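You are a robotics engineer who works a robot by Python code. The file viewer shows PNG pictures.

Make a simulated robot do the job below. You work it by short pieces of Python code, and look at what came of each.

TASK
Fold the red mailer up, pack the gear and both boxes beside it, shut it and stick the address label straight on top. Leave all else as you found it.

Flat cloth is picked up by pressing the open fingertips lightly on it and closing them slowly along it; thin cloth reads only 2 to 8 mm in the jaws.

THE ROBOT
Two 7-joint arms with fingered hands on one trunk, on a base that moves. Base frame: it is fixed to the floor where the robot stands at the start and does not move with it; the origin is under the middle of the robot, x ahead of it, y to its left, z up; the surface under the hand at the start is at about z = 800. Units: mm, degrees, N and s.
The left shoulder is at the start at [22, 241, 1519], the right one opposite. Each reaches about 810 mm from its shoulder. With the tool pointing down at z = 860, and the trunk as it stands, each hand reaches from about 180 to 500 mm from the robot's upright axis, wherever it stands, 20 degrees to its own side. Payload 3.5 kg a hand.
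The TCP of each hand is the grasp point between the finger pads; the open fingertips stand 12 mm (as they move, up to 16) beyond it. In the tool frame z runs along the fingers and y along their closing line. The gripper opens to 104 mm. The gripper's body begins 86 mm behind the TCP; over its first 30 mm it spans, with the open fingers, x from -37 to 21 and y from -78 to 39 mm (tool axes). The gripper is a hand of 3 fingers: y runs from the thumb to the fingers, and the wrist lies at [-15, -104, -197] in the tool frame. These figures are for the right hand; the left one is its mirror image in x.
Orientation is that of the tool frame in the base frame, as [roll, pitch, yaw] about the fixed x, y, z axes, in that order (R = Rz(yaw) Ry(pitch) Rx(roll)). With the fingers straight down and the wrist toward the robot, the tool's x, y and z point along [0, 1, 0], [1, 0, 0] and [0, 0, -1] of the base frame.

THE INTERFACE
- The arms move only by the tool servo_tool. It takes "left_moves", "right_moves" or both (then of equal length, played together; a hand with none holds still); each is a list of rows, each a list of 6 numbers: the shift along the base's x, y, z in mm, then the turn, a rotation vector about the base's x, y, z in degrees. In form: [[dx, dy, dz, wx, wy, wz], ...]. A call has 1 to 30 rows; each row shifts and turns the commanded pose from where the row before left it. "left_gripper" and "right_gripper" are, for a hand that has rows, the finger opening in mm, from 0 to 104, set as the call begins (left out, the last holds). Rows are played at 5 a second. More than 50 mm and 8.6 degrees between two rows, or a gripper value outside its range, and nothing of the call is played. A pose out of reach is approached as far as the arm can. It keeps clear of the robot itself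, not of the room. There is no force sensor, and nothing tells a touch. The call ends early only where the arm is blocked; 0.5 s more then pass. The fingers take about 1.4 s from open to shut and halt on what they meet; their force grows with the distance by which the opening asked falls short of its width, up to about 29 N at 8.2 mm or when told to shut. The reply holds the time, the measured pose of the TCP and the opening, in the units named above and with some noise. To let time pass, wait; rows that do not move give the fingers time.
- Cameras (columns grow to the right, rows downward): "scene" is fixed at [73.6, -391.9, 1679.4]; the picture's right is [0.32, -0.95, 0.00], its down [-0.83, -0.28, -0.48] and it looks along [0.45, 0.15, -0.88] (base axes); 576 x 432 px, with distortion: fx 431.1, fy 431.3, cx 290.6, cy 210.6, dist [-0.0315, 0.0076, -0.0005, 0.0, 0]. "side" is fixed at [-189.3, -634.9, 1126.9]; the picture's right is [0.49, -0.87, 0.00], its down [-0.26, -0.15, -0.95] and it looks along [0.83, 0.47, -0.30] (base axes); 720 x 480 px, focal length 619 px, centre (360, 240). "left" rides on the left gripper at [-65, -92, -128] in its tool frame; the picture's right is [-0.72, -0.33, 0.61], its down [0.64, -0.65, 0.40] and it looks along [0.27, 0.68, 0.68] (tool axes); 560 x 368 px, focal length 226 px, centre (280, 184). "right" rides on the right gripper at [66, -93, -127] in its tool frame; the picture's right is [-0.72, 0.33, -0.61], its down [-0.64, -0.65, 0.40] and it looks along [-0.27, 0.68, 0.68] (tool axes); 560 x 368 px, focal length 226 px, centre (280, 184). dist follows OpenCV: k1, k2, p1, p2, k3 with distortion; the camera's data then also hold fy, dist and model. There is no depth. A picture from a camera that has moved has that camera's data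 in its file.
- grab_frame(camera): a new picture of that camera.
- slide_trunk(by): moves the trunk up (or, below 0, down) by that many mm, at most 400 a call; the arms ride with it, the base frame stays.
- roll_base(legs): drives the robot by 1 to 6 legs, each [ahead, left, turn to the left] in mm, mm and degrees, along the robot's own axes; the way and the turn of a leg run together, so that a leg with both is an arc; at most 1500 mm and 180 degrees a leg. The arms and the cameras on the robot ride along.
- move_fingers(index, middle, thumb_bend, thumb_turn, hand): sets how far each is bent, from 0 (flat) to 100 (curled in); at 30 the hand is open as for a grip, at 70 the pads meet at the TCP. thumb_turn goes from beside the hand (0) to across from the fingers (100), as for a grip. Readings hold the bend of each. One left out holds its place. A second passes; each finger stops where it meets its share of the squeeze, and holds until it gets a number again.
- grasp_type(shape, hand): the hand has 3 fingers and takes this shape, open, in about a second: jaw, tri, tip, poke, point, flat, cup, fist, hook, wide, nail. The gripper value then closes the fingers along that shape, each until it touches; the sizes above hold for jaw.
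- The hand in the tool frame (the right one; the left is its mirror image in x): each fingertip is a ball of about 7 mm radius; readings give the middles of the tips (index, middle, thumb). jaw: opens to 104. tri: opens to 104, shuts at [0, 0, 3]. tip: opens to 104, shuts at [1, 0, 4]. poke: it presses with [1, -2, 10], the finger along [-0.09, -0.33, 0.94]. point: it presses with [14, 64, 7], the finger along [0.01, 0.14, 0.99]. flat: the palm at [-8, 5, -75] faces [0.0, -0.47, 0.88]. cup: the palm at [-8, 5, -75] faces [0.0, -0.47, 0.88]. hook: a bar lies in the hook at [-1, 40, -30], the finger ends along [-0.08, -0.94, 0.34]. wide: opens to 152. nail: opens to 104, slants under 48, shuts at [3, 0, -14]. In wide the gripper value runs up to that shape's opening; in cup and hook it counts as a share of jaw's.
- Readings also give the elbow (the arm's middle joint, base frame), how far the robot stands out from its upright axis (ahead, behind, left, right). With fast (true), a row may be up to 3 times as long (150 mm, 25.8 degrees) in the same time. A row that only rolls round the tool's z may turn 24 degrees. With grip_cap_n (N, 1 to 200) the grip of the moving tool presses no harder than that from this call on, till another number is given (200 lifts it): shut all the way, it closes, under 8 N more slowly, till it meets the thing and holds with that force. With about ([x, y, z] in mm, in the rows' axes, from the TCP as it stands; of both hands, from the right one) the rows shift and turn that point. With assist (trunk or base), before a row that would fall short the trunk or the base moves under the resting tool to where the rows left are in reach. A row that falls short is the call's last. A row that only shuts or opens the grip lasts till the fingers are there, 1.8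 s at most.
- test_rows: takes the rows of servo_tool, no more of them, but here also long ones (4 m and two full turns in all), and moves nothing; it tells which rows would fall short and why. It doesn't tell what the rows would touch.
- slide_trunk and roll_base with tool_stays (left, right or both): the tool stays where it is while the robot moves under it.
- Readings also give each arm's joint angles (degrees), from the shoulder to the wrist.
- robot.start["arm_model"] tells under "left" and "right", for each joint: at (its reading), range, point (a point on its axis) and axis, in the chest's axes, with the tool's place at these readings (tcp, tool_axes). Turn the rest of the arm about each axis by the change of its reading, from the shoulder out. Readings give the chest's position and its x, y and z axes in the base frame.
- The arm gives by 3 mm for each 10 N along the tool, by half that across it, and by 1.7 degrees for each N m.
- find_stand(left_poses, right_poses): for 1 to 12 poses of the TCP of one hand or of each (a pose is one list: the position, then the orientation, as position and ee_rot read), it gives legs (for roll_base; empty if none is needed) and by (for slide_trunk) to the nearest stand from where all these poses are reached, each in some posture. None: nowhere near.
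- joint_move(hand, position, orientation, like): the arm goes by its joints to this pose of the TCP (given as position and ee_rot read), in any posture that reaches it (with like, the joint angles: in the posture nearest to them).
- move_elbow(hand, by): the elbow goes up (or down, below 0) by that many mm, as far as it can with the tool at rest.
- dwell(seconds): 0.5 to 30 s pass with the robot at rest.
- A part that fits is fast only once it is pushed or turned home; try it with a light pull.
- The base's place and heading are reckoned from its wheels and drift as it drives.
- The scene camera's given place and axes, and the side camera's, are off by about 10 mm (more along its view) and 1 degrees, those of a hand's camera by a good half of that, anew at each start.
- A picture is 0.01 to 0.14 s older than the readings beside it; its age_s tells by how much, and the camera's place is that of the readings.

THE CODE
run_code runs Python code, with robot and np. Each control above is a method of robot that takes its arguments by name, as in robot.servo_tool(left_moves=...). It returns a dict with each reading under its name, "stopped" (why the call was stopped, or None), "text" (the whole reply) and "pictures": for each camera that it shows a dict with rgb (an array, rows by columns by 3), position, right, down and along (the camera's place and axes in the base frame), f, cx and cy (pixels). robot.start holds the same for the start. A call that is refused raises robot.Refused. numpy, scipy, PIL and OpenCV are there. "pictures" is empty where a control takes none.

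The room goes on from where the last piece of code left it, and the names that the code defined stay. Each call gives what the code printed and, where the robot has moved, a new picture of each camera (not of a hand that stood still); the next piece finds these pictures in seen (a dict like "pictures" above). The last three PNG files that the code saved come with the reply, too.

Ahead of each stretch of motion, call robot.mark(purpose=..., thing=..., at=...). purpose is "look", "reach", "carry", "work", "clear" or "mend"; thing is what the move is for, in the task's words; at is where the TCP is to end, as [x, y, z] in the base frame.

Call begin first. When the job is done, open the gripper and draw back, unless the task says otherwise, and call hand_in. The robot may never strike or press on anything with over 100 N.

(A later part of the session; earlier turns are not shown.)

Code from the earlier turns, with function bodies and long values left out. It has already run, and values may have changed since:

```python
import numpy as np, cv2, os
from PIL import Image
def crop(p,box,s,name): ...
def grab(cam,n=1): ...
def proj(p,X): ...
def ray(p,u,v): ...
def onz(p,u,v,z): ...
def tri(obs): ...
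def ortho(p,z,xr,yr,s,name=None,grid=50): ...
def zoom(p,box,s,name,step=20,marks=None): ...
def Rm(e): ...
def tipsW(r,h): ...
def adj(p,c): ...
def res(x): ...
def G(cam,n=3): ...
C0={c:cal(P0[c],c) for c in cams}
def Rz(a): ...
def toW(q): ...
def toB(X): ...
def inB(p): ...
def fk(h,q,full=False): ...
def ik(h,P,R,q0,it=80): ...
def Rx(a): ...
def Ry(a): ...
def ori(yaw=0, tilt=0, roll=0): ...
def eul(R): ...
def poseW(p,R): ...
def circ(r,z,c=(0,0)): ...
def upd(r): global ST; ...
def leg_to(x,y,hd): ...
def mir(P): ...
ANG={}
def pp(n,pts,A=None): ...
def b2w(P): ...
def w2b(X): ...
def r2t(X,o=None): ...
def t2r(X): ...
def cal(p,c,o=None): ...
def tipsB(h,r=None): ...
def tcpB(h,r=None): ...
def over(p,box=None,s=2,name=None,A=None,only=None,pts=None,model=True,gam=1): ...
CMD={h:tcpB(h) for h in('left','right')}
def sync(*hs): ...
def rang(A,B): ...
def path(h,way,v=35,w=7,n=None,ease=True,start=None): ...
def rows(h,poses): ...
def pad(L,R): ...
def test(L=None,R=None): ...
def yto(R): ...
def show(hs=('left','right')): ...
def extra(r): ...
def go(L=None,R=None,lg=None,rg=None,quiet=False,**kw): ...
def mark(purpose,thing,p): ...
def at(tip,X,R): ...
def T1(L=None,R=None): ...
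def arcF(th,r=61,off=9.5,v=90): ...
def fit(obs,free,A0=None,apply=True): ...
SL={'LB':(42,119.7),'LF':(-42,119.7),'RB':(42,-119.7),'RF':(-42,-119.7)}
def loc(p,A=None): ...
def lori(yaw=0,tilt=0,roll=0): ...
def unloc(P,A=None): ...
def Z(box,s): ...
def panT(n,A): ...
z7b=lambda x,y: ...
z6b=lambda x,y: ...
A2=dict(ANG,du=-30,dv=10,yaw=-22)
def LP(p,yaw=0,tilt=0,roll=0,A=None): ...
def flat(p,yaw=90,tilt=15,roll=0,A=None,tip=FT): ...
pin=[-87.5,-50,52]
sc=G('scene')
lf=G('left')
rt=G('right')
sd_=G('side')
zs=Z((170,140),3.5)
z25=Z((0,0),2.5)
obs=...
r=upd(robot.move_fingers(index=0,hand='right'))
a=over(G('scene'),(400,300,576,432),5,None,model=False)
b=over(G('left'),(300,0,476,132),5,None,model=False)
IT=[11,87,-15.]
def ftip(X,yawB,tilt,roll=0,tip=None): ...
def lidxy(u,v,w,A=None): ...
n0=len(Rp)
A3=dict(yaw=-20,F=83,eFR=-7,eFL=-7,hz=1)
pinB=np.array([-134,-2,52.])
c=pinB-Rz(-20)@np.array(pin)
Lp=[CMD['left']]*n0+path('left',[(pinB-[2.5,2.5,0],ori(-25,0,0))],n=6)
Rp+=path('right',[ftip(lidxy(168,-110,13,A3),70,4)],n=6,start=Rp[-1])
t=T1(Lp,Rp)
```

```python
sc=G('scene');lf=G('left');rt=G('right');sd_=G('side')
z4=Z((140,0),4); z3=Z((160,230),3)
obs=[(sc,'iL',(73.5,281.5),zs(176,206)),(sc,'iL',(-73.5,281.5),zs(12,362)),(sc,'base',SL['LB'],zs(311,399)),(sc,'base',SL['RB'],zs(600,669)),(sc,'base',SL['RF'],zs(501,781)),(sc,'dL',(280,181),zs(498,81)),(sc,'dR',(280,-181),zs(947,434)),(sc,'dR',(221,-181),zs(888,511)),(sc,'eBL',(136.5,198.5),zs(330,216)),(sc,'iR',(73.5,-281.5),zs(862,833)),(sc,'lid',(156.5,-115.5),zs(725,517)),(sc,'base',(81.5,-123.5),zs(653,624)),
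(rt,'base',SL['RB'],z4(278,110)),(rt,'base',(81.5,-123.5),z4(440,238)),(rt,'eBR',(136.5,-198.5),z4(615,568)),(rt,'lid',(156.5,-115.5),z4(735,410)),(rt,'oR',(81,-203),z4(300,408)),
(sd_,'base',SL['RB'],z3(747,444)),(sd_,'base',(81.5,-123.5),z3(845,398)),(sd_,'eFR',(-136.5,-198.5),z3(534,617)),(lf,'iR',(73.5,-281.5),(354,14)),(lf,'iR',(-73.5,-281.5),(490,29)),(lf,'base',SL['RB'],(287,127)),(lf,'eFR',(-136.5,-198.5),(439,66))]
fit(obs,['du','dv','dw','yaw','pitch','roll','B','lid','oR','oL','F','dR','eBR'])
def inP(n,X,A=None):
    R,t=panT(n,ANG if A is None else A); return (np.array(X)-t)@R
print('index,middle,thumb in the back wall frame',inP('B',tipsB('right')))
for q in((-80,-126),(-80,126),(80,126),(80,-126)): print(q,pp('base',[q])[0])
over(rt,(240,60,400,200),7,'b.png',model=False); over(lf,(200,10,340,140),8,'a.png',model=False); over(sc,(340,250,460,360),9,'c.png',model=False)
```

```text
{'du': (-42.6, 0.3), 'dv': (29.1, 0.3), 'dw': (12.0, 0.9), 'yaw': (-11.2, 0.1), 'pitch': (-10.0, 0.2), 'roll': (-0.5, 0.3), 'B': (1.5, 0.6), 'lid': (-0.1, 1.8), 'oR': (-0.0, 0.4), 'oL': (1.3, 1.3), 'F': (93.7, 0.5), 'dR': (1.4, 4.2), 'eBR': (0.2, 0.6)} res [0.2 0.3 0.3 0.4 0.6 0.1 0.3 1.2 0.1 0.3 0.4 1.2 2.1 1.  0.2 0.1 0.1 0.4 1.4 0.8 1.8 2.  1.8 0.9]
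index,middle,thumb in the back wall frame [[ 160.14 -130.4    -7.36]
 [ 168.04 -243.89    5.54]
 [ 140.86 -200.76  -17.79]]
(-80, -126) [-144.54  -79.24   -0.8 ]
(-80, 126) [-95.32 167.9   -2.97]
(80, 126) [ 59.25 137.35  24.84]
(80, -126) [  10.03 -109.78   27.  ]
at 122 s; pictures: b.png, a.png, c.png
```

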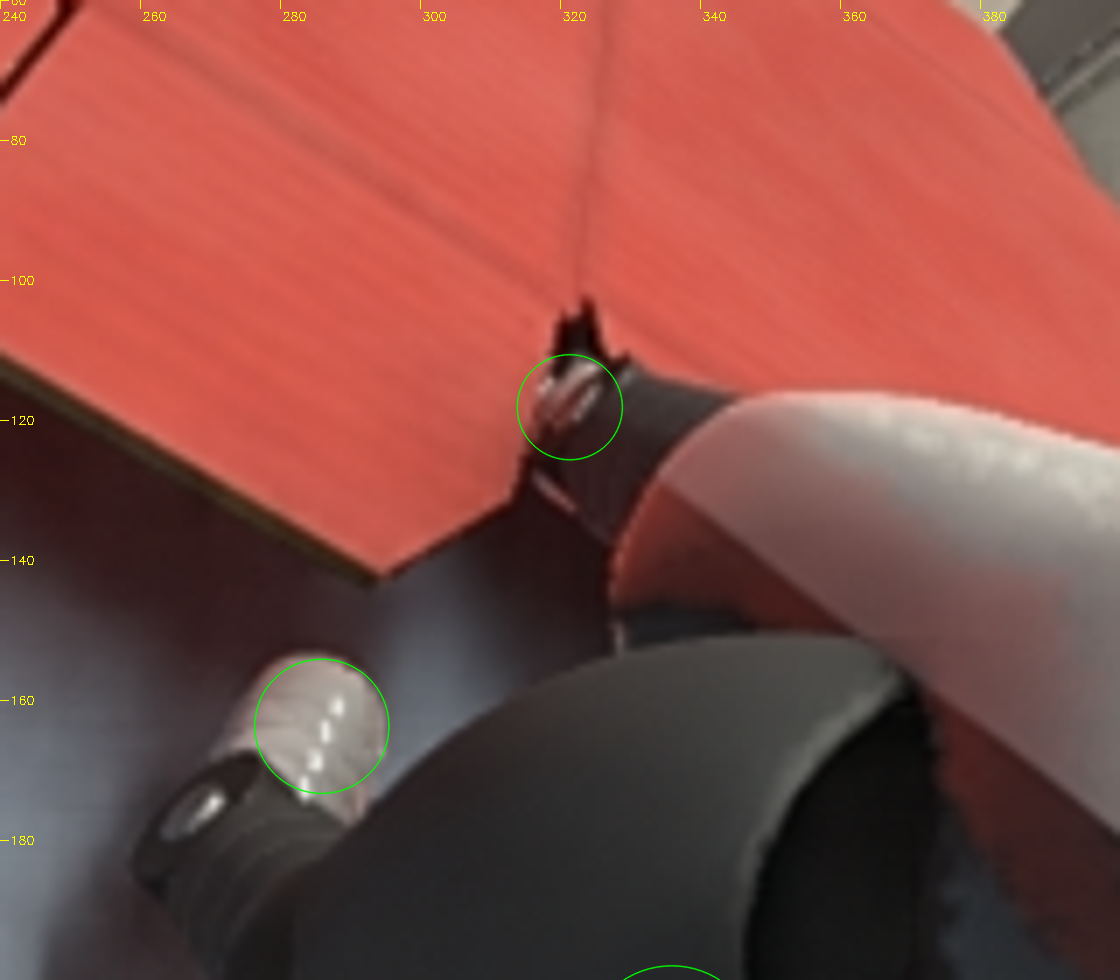

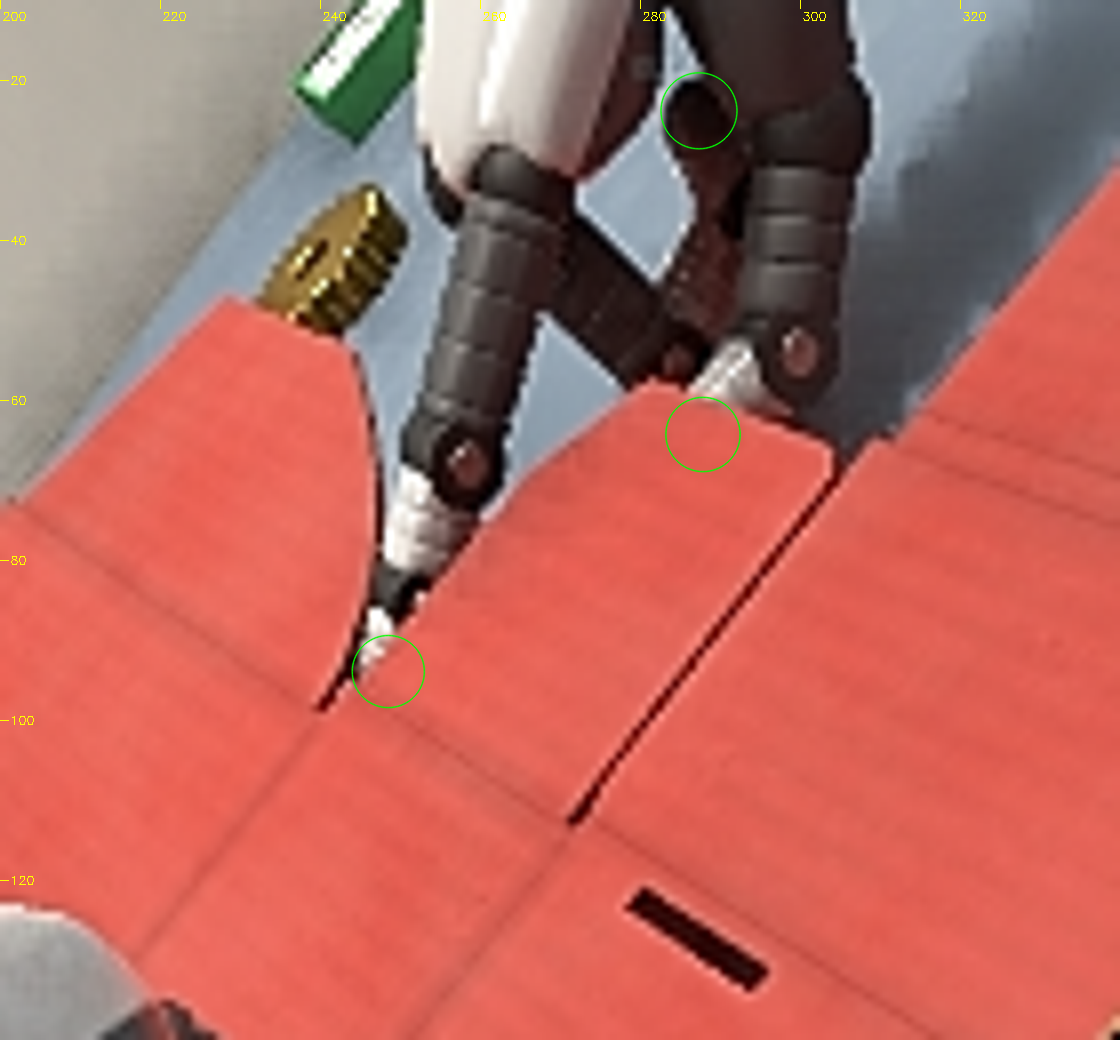

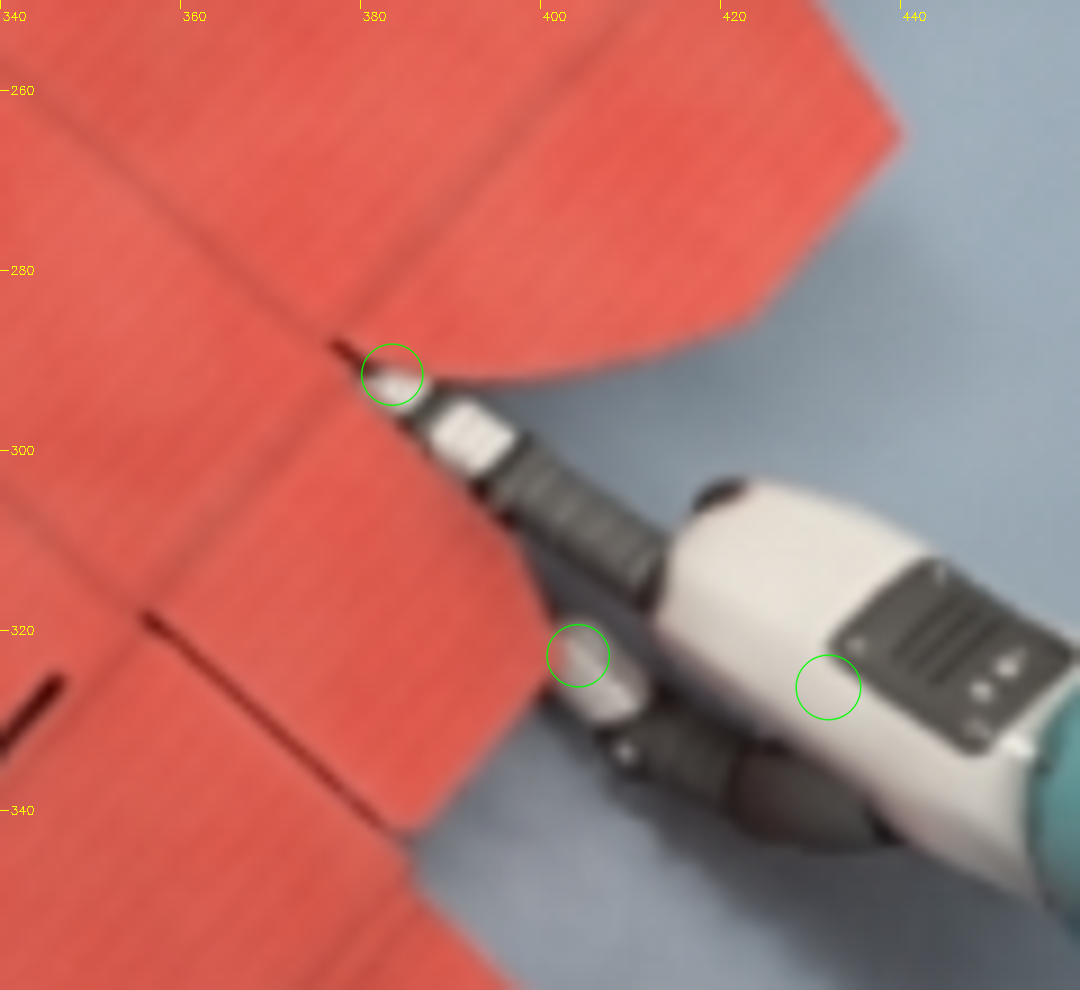

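```python
AT=dict(ANG)
A4=dict(du=-41.5,dv=29,yaw=-11.2,F=83,eFR=-7,eFL=-7,hz=1,B=31)
hold=LP([-24,-45,4],-70,-1,20,A4)
for nm,q in dict(cam=(-65,-92,-128),wrist=(15,-104,-197),thenar=(-8,-45,-85),thumb=(0,-59.5,1.8),index=(-5.5,58.3,2.9),mid=(11,58.6,4.2),pip=(11,62,-35),kn=(15,35,-85)).items():
    print(nm,unloc(hold[0]+[0,0,8]+hold[1]@np.array(q),A4))
c=CMD['left']
Lp=[(c[0]+[0,0,1],c[1])]+path('left',[(c[0]+[3,0,48],ori(-27,0,0)),LP([-45,-45,104],-50,0,10,A4),LP([-22,-45,70],-70,-1,19,A4),LP([-24,-45,22],-70,-1,20,A4)],v=32,w=7.5)+[LP([-24,-45,12],-70,-1,20,A4),hold]
t=T1(Lp); print(t,len(Lp))
if 'every row' in t:
    mark('work','red mailer',Lp[-1][0]); go(Lp,lg=104); show(['right'])
    ANG.clear(); ANG.update(A4)
    over(G('scene'),(170,140,520,432),3.5,'a.png');over(G('right'),(140,0,460,240),4,'b.png');over(G('left'),None,2.5,'c.png')
```

```text
cam [-153.41    3.97  111.64]
wrist [-108.5    31.37  204.04]
thenar [-73.31 -16.5   89.91]
thumb [-43.78  11.14  11.35]
index [  -8.02 -101.13    6.38]
mid [  7.1  -96.03  10.79]
pip [  -4.11 -104.41   47.56]
kn [-25.6  -84.4   96.38]
left hand would fall short: row 4 (row 4: the arm would meet the robot's body; short by 4.0 mm and 4.0 degrees; another posture of the arm reaches the last pose; with assist the robot looks for a place from which the rows are in reach) 16
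at 122 s; pictures: scene, side
```

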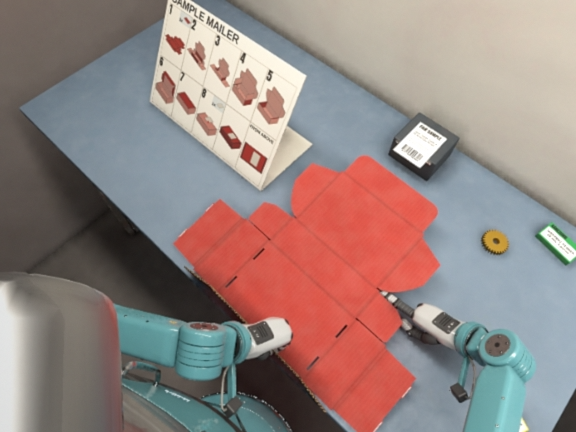

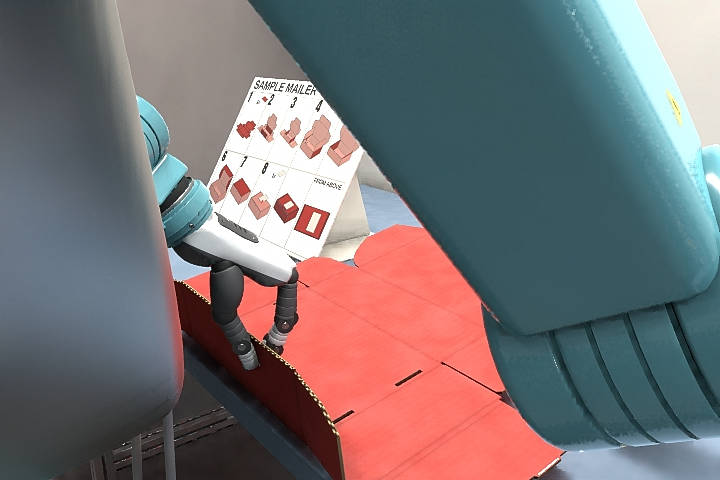

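```python
Lp=[(c[0]+[0,0,1],ori(-25,-2))]+path('left',[(c[0]+[12,3,46],ori(-29,-9,0)),LP([-38,-40,104],-50,-6,5,A4),LP([-20,-45,70],-70,-1,17,A4),LP([-24,-45,22],-70,-1,20,A4)],v=32,w=7.5)+[LP([-24,-45,12],-70,-1,20,A4),hold]
t=T1(Lp); print(t,len(Lp))
if 'every row' in t:
    mark('work','red mailer',Lp[-1][0]); go(Lp,lg=104); show(['right'])
    ANG.clear(); ANG.update(A4)
    over(G('scene'),(170,140,520,432),3.5,'a.png');over(G('right'),(140,0,460,240),4,'b.png');over(G('left'),None,2.5,'c.png')
```

```text
every row is in reach 16
left tcp [-72.47 -11.14  10.6 ] ytr [-81.4    0.28  19.8 ] err [ 1.31 -0.66  6.6 ] 1.31 open 96.4 q [30.4, 25.9, -73.0, 104.7, 21.3, -47.9, -13.4]
   tips [[-67.8, -69.4, 6.6], [-51.7, -68.0, 10.5], [-79.9, 47.9, 9.5]] tool [[-5.3, 58.3, 2.6], [11.2, 59.3, 4.4], [1.1, -59.5, 1.3]] [31.0, 30.0, 34.0, 98.0]
chest [-400.58   -7.47  486.4 ] pitch 4.0 t 126.1
right tcp [  64.18 -228.07   -6.  ] ytr [70.02  4.3  -0.2 ] err [-2.41  2.03  2.03] 0.36 open 52.3 q [28.7, 23.1, -18.6, 63.6, 68.2, -67.9, -75.1]
   tips [[85.3, -134.9, 26.5], [70.3, -241.8, 51.1], [57.7, -195.2, 22.7]] tool [[11.9, 97.0, -25.3], [-10.7, -6.5, -57.7], [17.2, 30.8, -26.5]] [0.0, 100.0, 98.0, 87.0]
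chest [-400.58   -7.47  486.4 ] pitch 4.0 t 126.1
at 130 s; pictures: scene, right, left, side, a.png, b.png, c.png
```

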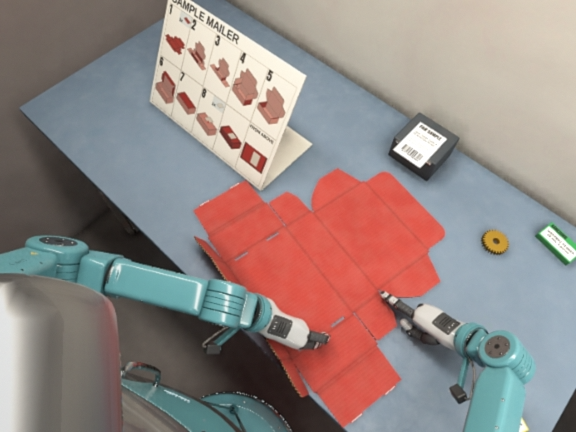

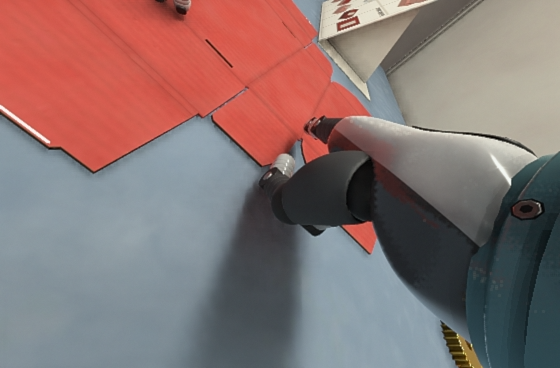

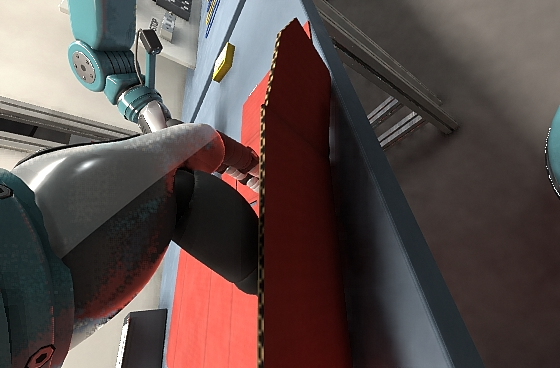

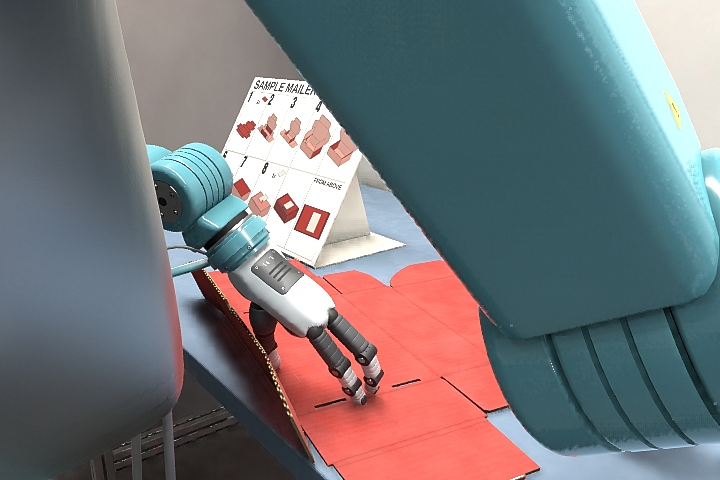

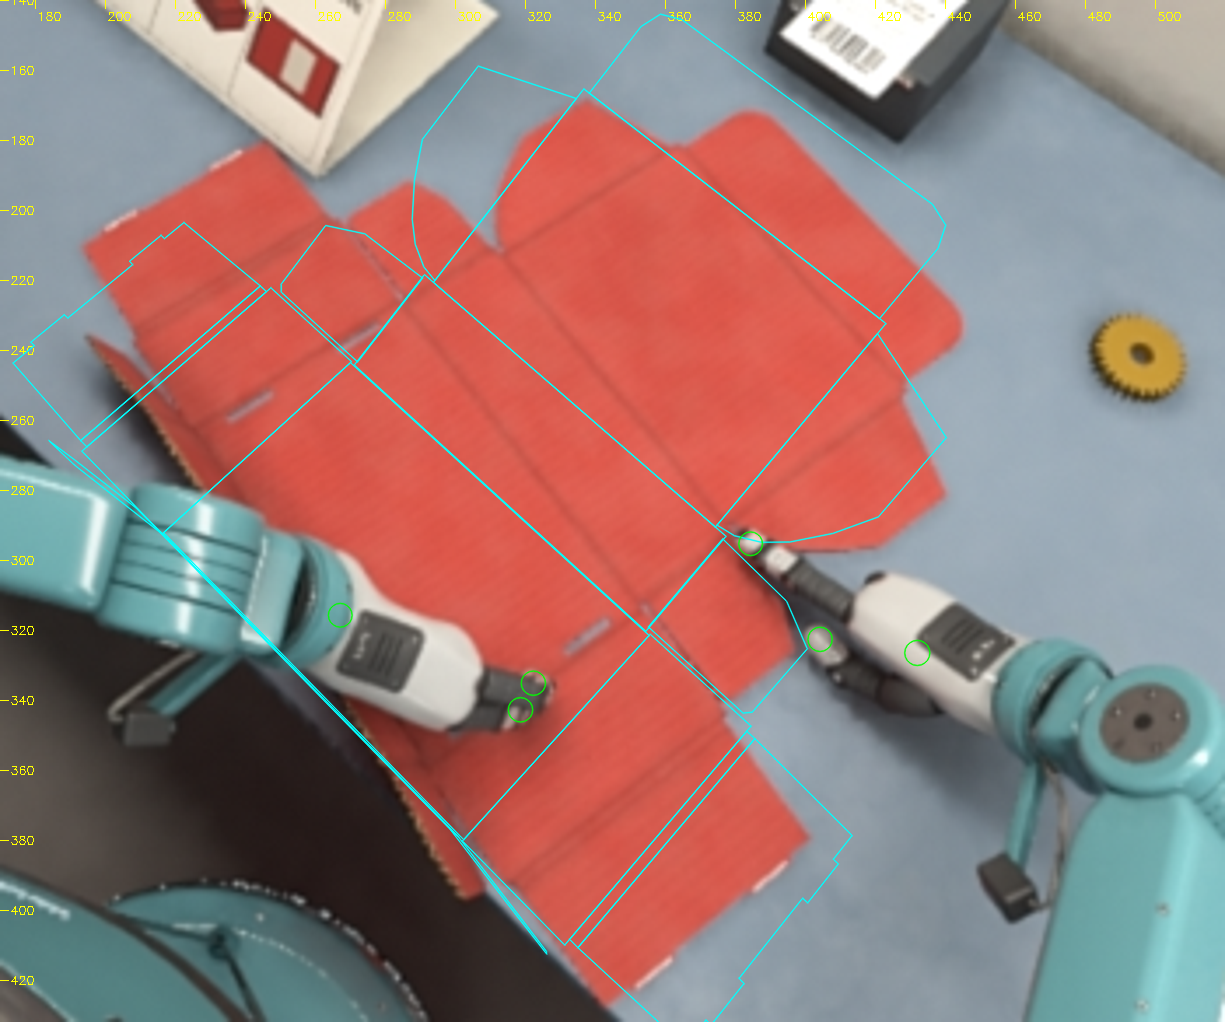

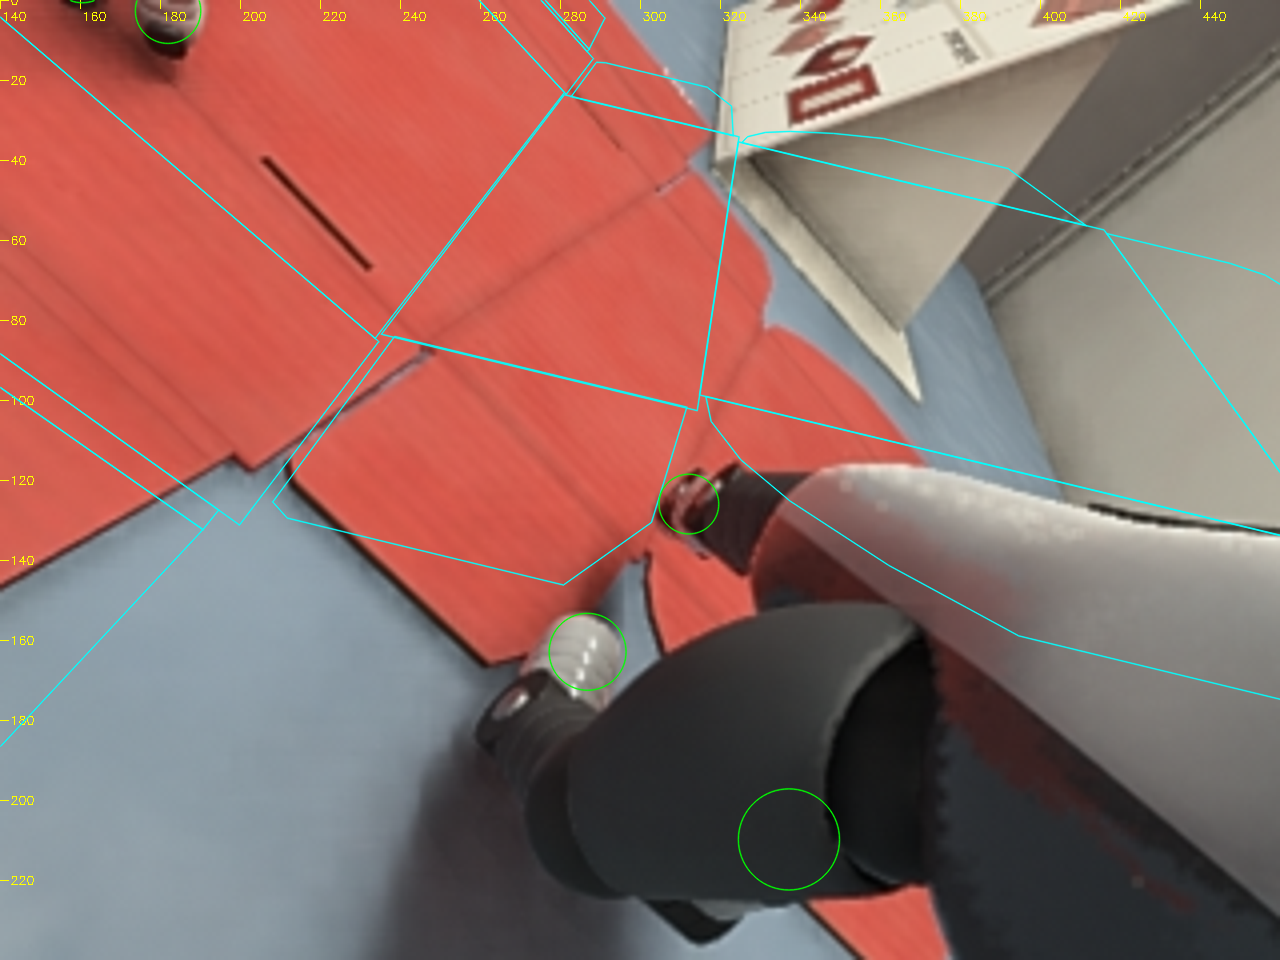

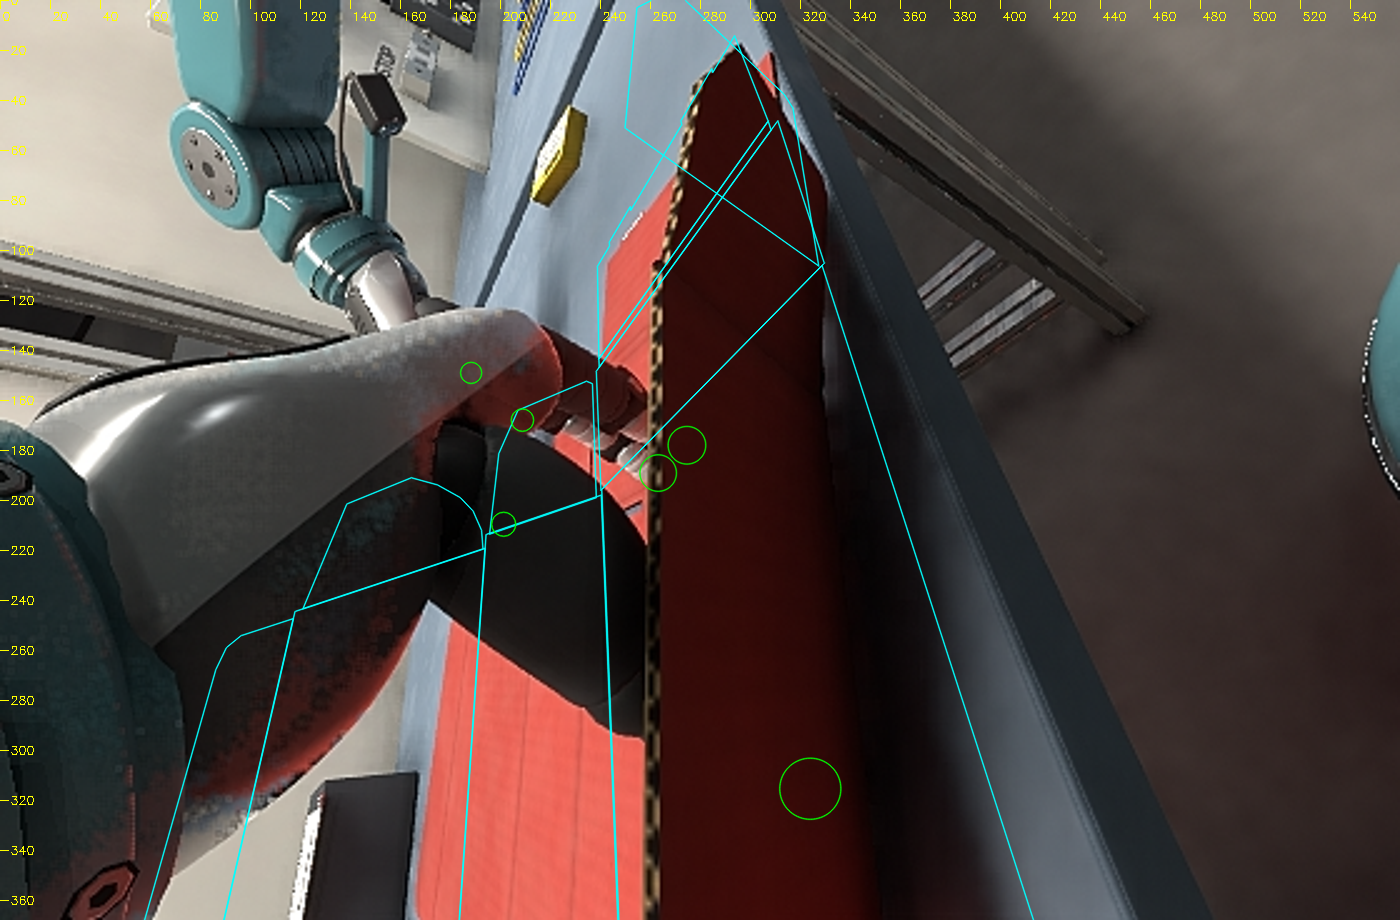

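```python
sc=G('scene',4);lf=G('left');rt=G('right');sd_=G('side')
ANG['B']=0
obs=[(sc,'iL',(73.5,281.5),zs(264,143)),(sc,'iL',(-73.5,281.5),zs(82,246)),(sc,'base',SL['LF'],zs(250,407)),(sc,'base',SL['RB'],zs(587,637)),(sc,'dL',(280,181),zs(586,96)),(sc,'dR',(280,-181),zs(947,494)),(sc,'dR',(221,-181),zs(876,548)),(sc,'eBL',(136.5,198.5),zs(413,181)),(sc,'iR',(73.5,-281.5),zs(810,838)),(sc,'iR',(-73.5,-281.5),zs(609,1005)),
(rt,'base',SL['RB'],z4(317,213)),(rt,'base',(81.5,-123.5),z4(432,349)),(rt,'eBR',(136.5,-198.5),z4(485,662)),(rt,'oR',(81,-203),z4(252,468)),(sc,'eFL',(-136.5,198.5),zs(84,335)),(lf,'eFR',(-136.5,-198.5),z25(741,44))]
fit(obs,['du','dv','yaw','B','F'])
a=zoom(C0['scene'],(130,0,330,220),4,None); b=zoom(sc,(130,0,330,220),4,None)
Image.fromarray(np.hstack([a,b])).save('a.png')
over(sc,(170,140,520,432),3.5,'b.png')
print(w2b(onz(sc,261.5,190.5,801)),w2b(onz(C0['scene'],259,192,801)),unloc(tipsB('left')),unloc(tipsB('right')))
```

```text
{'du': (-3.0, 0.3), 'dv': (47.2, 0.3), 'yaw': (-21.6, 0.1), 'B': (0.7, 0.5), 'F': (68.8, 0.5)} res [0.9 0.3 0.7 0.5 0.6 0.  0.5 1.4 0.4 1.7 0.4 0.9 0.6 0.1 0.6 1.8]
[166.06 233.92  -0.  ] [159.25 236.53   0.  ] [[ -17.19 -132.31    6.65]
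 [  -2.76 -125.04   10.55]
 [ -71.69  -27.71    9.46]] [[ 149.27 -136.68   26.46]
 [ 174.79 -241.63   51.09]
 [ 145.87 -202.9    22.67]]
at 136 s; pictures: a.png, b.png
```

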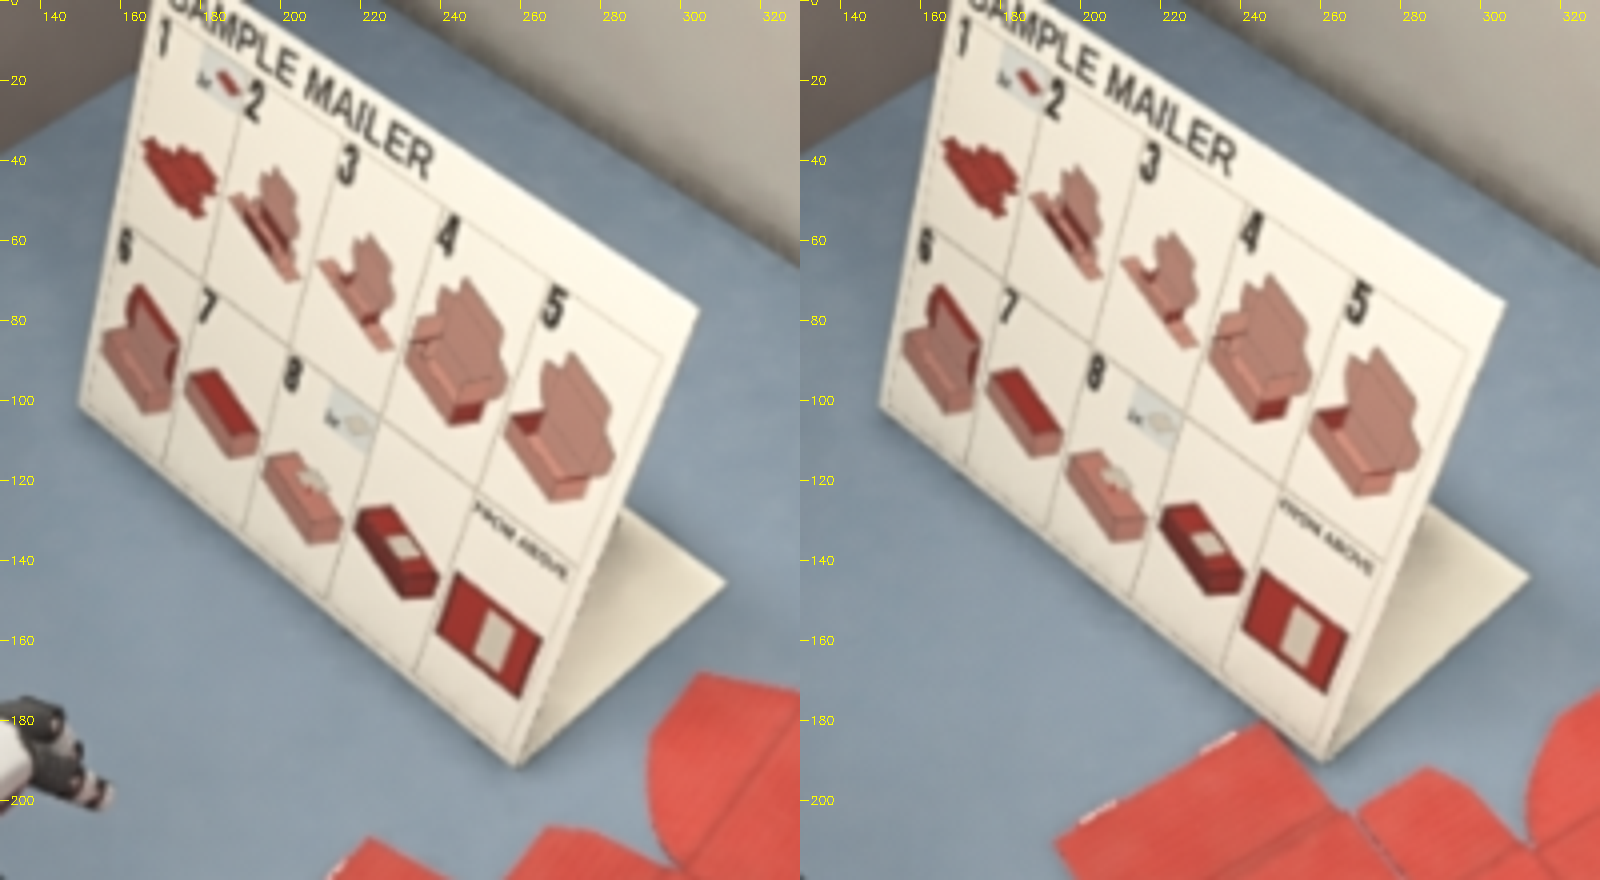

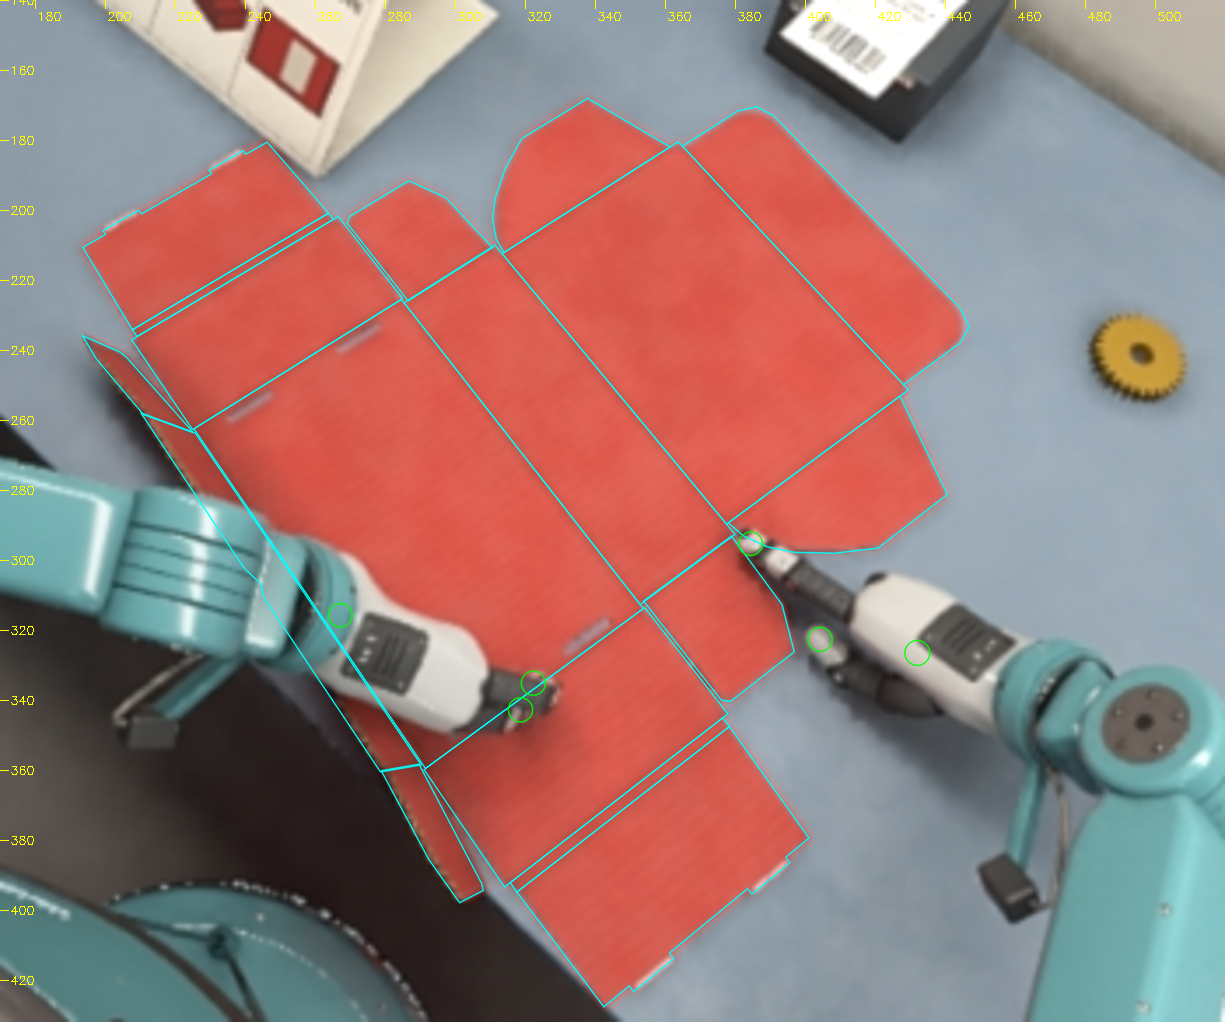

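```python
ANG['F']=82
c=CMD['left']; pin=[-87,22,52]
Lp=path('left',[(c[0]+[10,-3,30],c[1]),(c[0]+[16,8,95],ori(-72,0,10)),LP([-80,15,112],-8,0,0),LP([-87,22,85]),LP(pin)],v=34,w=7.5)
Rp=path('right',[(CMD['right'][0]+[0,-5,22],ori(73,-10))],n=6)
t=T1(Lp,Rp); print(t,len(Lp))
if 'every row' in t:
    mark('mend','red mailer',Lp[-1][0]); go(Lp,Rp,lg=50)
    over(G('scene'),(170,140,520,432),3.5,'a.png');over(G('left'),(150,0,560,368),3,'b.png')
```

```text
every row is in reach 13
left tcp [-73.66  99.92  51.  ] ytr [-21.7  -0.1   0. ] err [ 2.14  0.16 -1.  ] 0.12 open 50.5 q [13.4, 34.0, -51.0, 122.5, 6.2, -69.8, 38.8]
   tips [[-46.8, 82.3, 47.2], [-39.9, 98.1, 47.4], [-104.4, 111.5, 47.8]] tool [[-6.4, 31.5, 3.7], [10.8, 32.0, 3.5], [-0.6, -32.8, 3.3]] [50.0, 51.0, 51.0, 100.0]
right tcp [  66.58 -234.8    16.4 ] ytr [73.1 -9.8  0. ] err [-0.01  0.3   2.43] 0.22 open 52.4 q [34.4, 23.9, -26.7, 69.3, 56.2, -76.0, -61.7]
   tips [[84.8, -135.7, 26.0], [77.8, -234.6, 74.4], [60.3, -196.4, 37.3]] tool [[11.4, 97.0, -26.5], [-10.7, -6.5, -57.7], [17.2, 30.8, -26.5]] [0.0, 100.0, 98.0, 87.0]
chest [-399.79   -8.21  485.5 ] pitch 4.0 t 140.7
at 141 s; pictures: scene, right, left, side, a.png, b.png
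```

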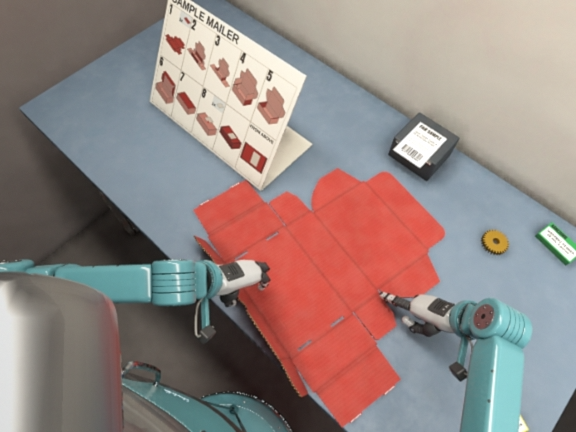

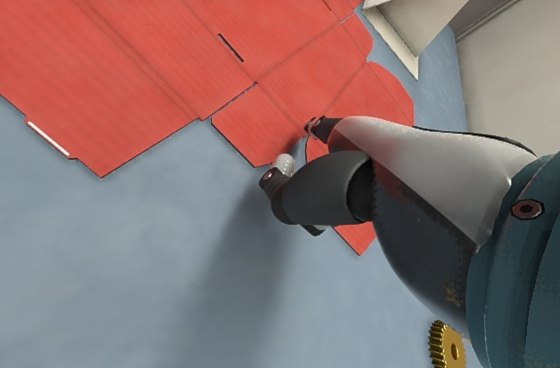

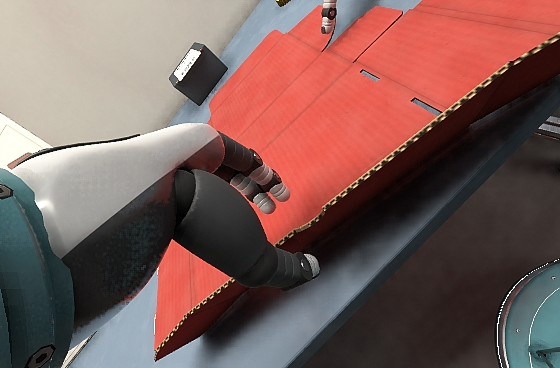

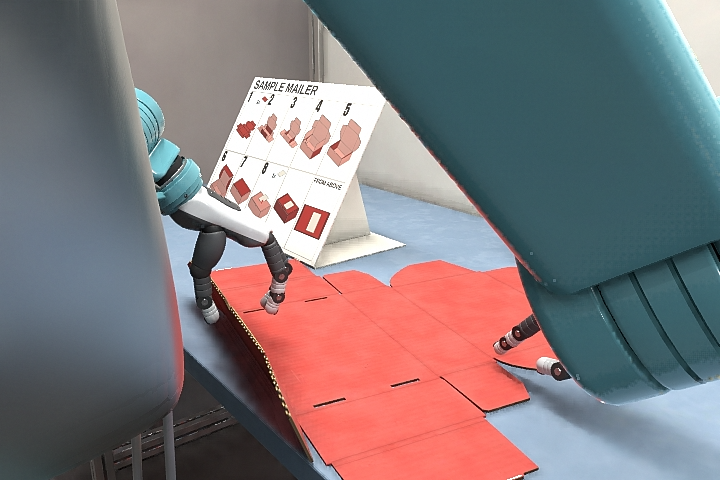

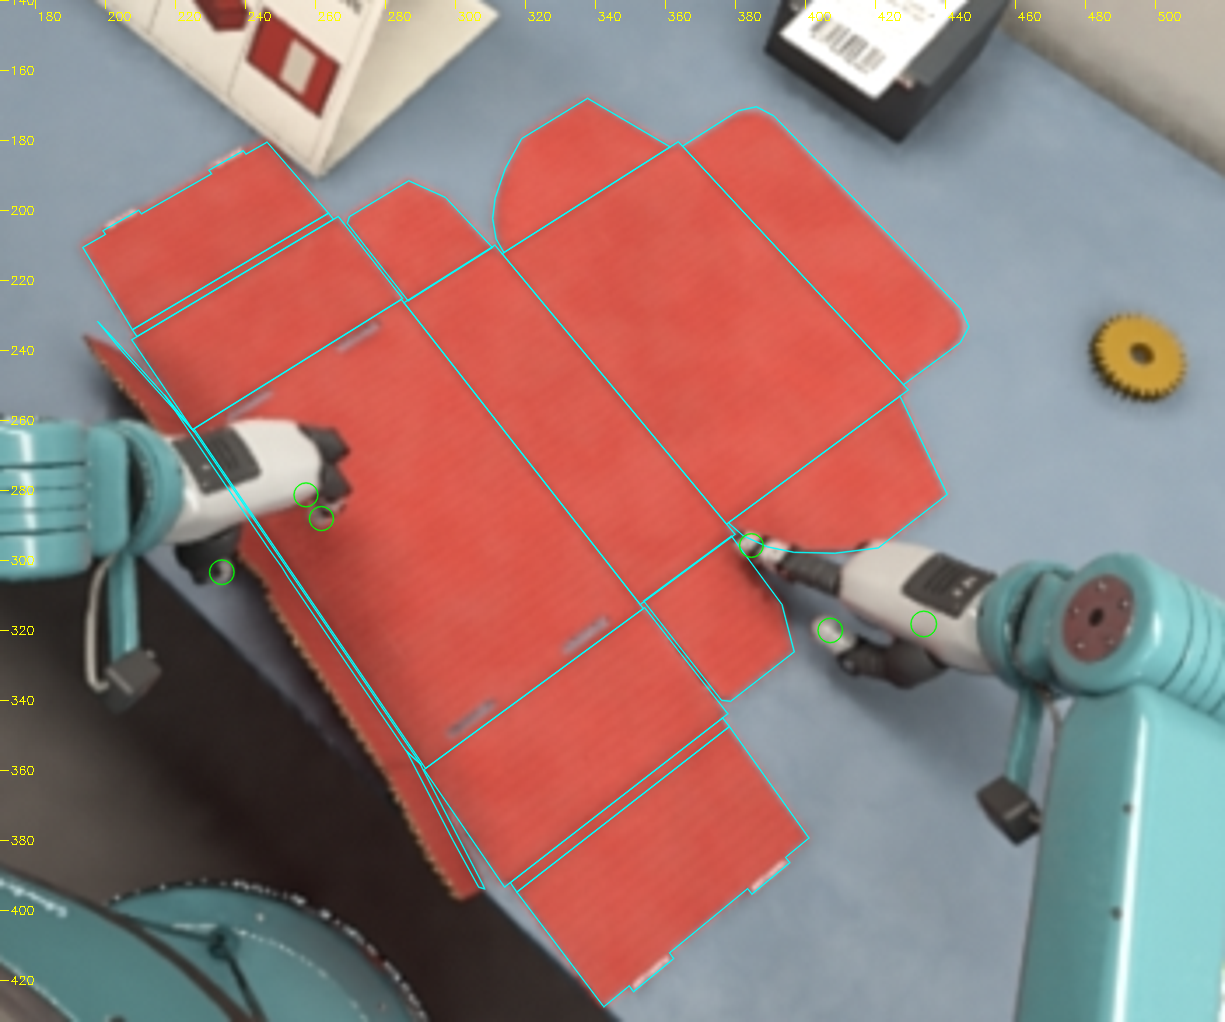

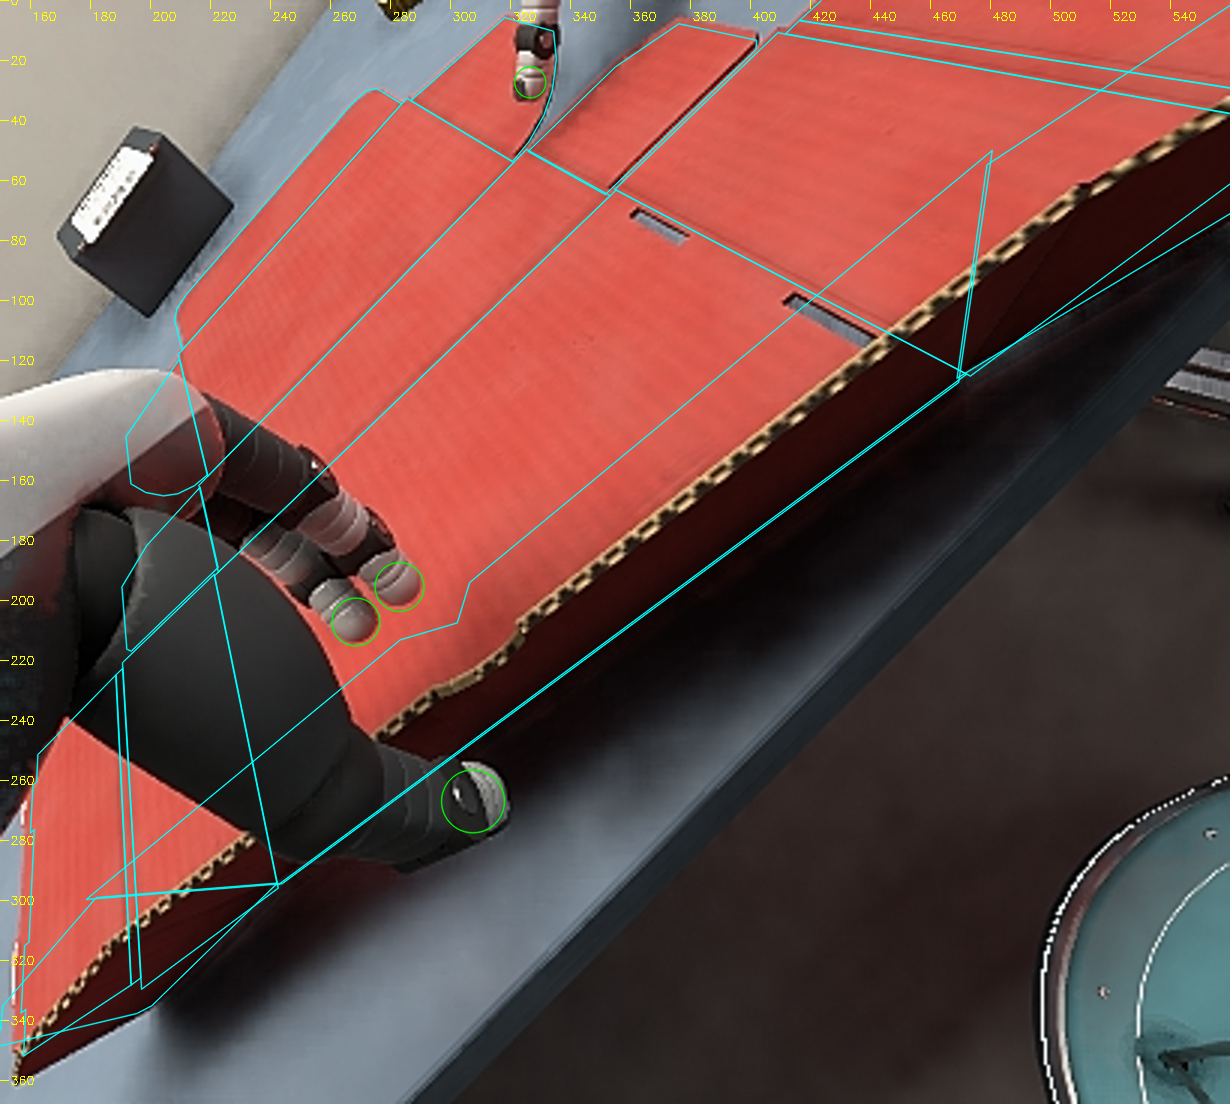

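```python
ANG['F']=69; pin=[-100,22,51]
A5=dict(ANG,du=-28,dv=15,yaw=-15,B=0)
p,R=LP(pin,A=A5)
Lp=[LP([-91,22,51.5]),LP([-95,22,51]),LP([-99,22,51]),LP(pin),LP(pin)]
Lp+=path('left',[((Lp[-1][0]+p)/2+[-4,3,4],ori(-19)),(p+[-2,0,2],ori(-16))],n=5,start=Lp[-1])
def rpress(A,w,u=112,v=-80): return ftip(loc([u,v,w],A),90+A['yaw'],-18,tip=[10.5,103.7,-35])
Rp=path('right',[rpress(A5,40)],n=10)
t=T1(Lp,Rp); print(t,len(Lp))
if 'every row' in t:
    mark('mend','red mailer',Lp[-1][0]); go(Lp,Rp,lg=0); ANG.update(A5)
    over(G('scene'),(170,140,520,432),3.5,'a.png');over(G('left'),(150,0,560,368),3,'b.png')
```

```text
every row is in reach 10
left tcp [-117.68   60.32   56.  ] ytr [-16.    0.2  -0.3] err [ 3.21 -1.81  3.  ] 0.36 open 0.2 q [7.7, 26.9, -55.8, 126.5, -8.0, -78.5, 46.0]
   tips [[-114.5, 53.9, 52.9], [-108.8, 72.0, 53.2], [-124.5, 62.0, 52.8]] tool [[-5.3, 4.8, 3.1], [13.7, 5.3, 2.7], [-0.2, -7.0, 3.2]] [71.0, 70.0, 70.0, 100.0]
right tcp [  39.71 -200.84   41.2 ] ytr [ 75.07 -17.7   -0.1 ] err [-1.58 -1.15  2.44] 0.33 open 52.4 q [34.1, 22.8, -32.5, 81.2, 48.1, -83.9, -48.7]
   tips [[54.5, -100.8, 36.9], [52.9, -192.6, 98.2], [32.7, -160.3, 57.1]] tool [[11.4, 97.0, -26.5], [-10.7, -6.5, -57.7], [17.2, 30.8, -26.5]] [0.0, 100.0, 98.0, 87.0]
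chest [-399.96  -10.1   486.  ] pitch 4.0 t 144.2
at 144 s; pictures: scene, right, left, side, a.png, b.png
```

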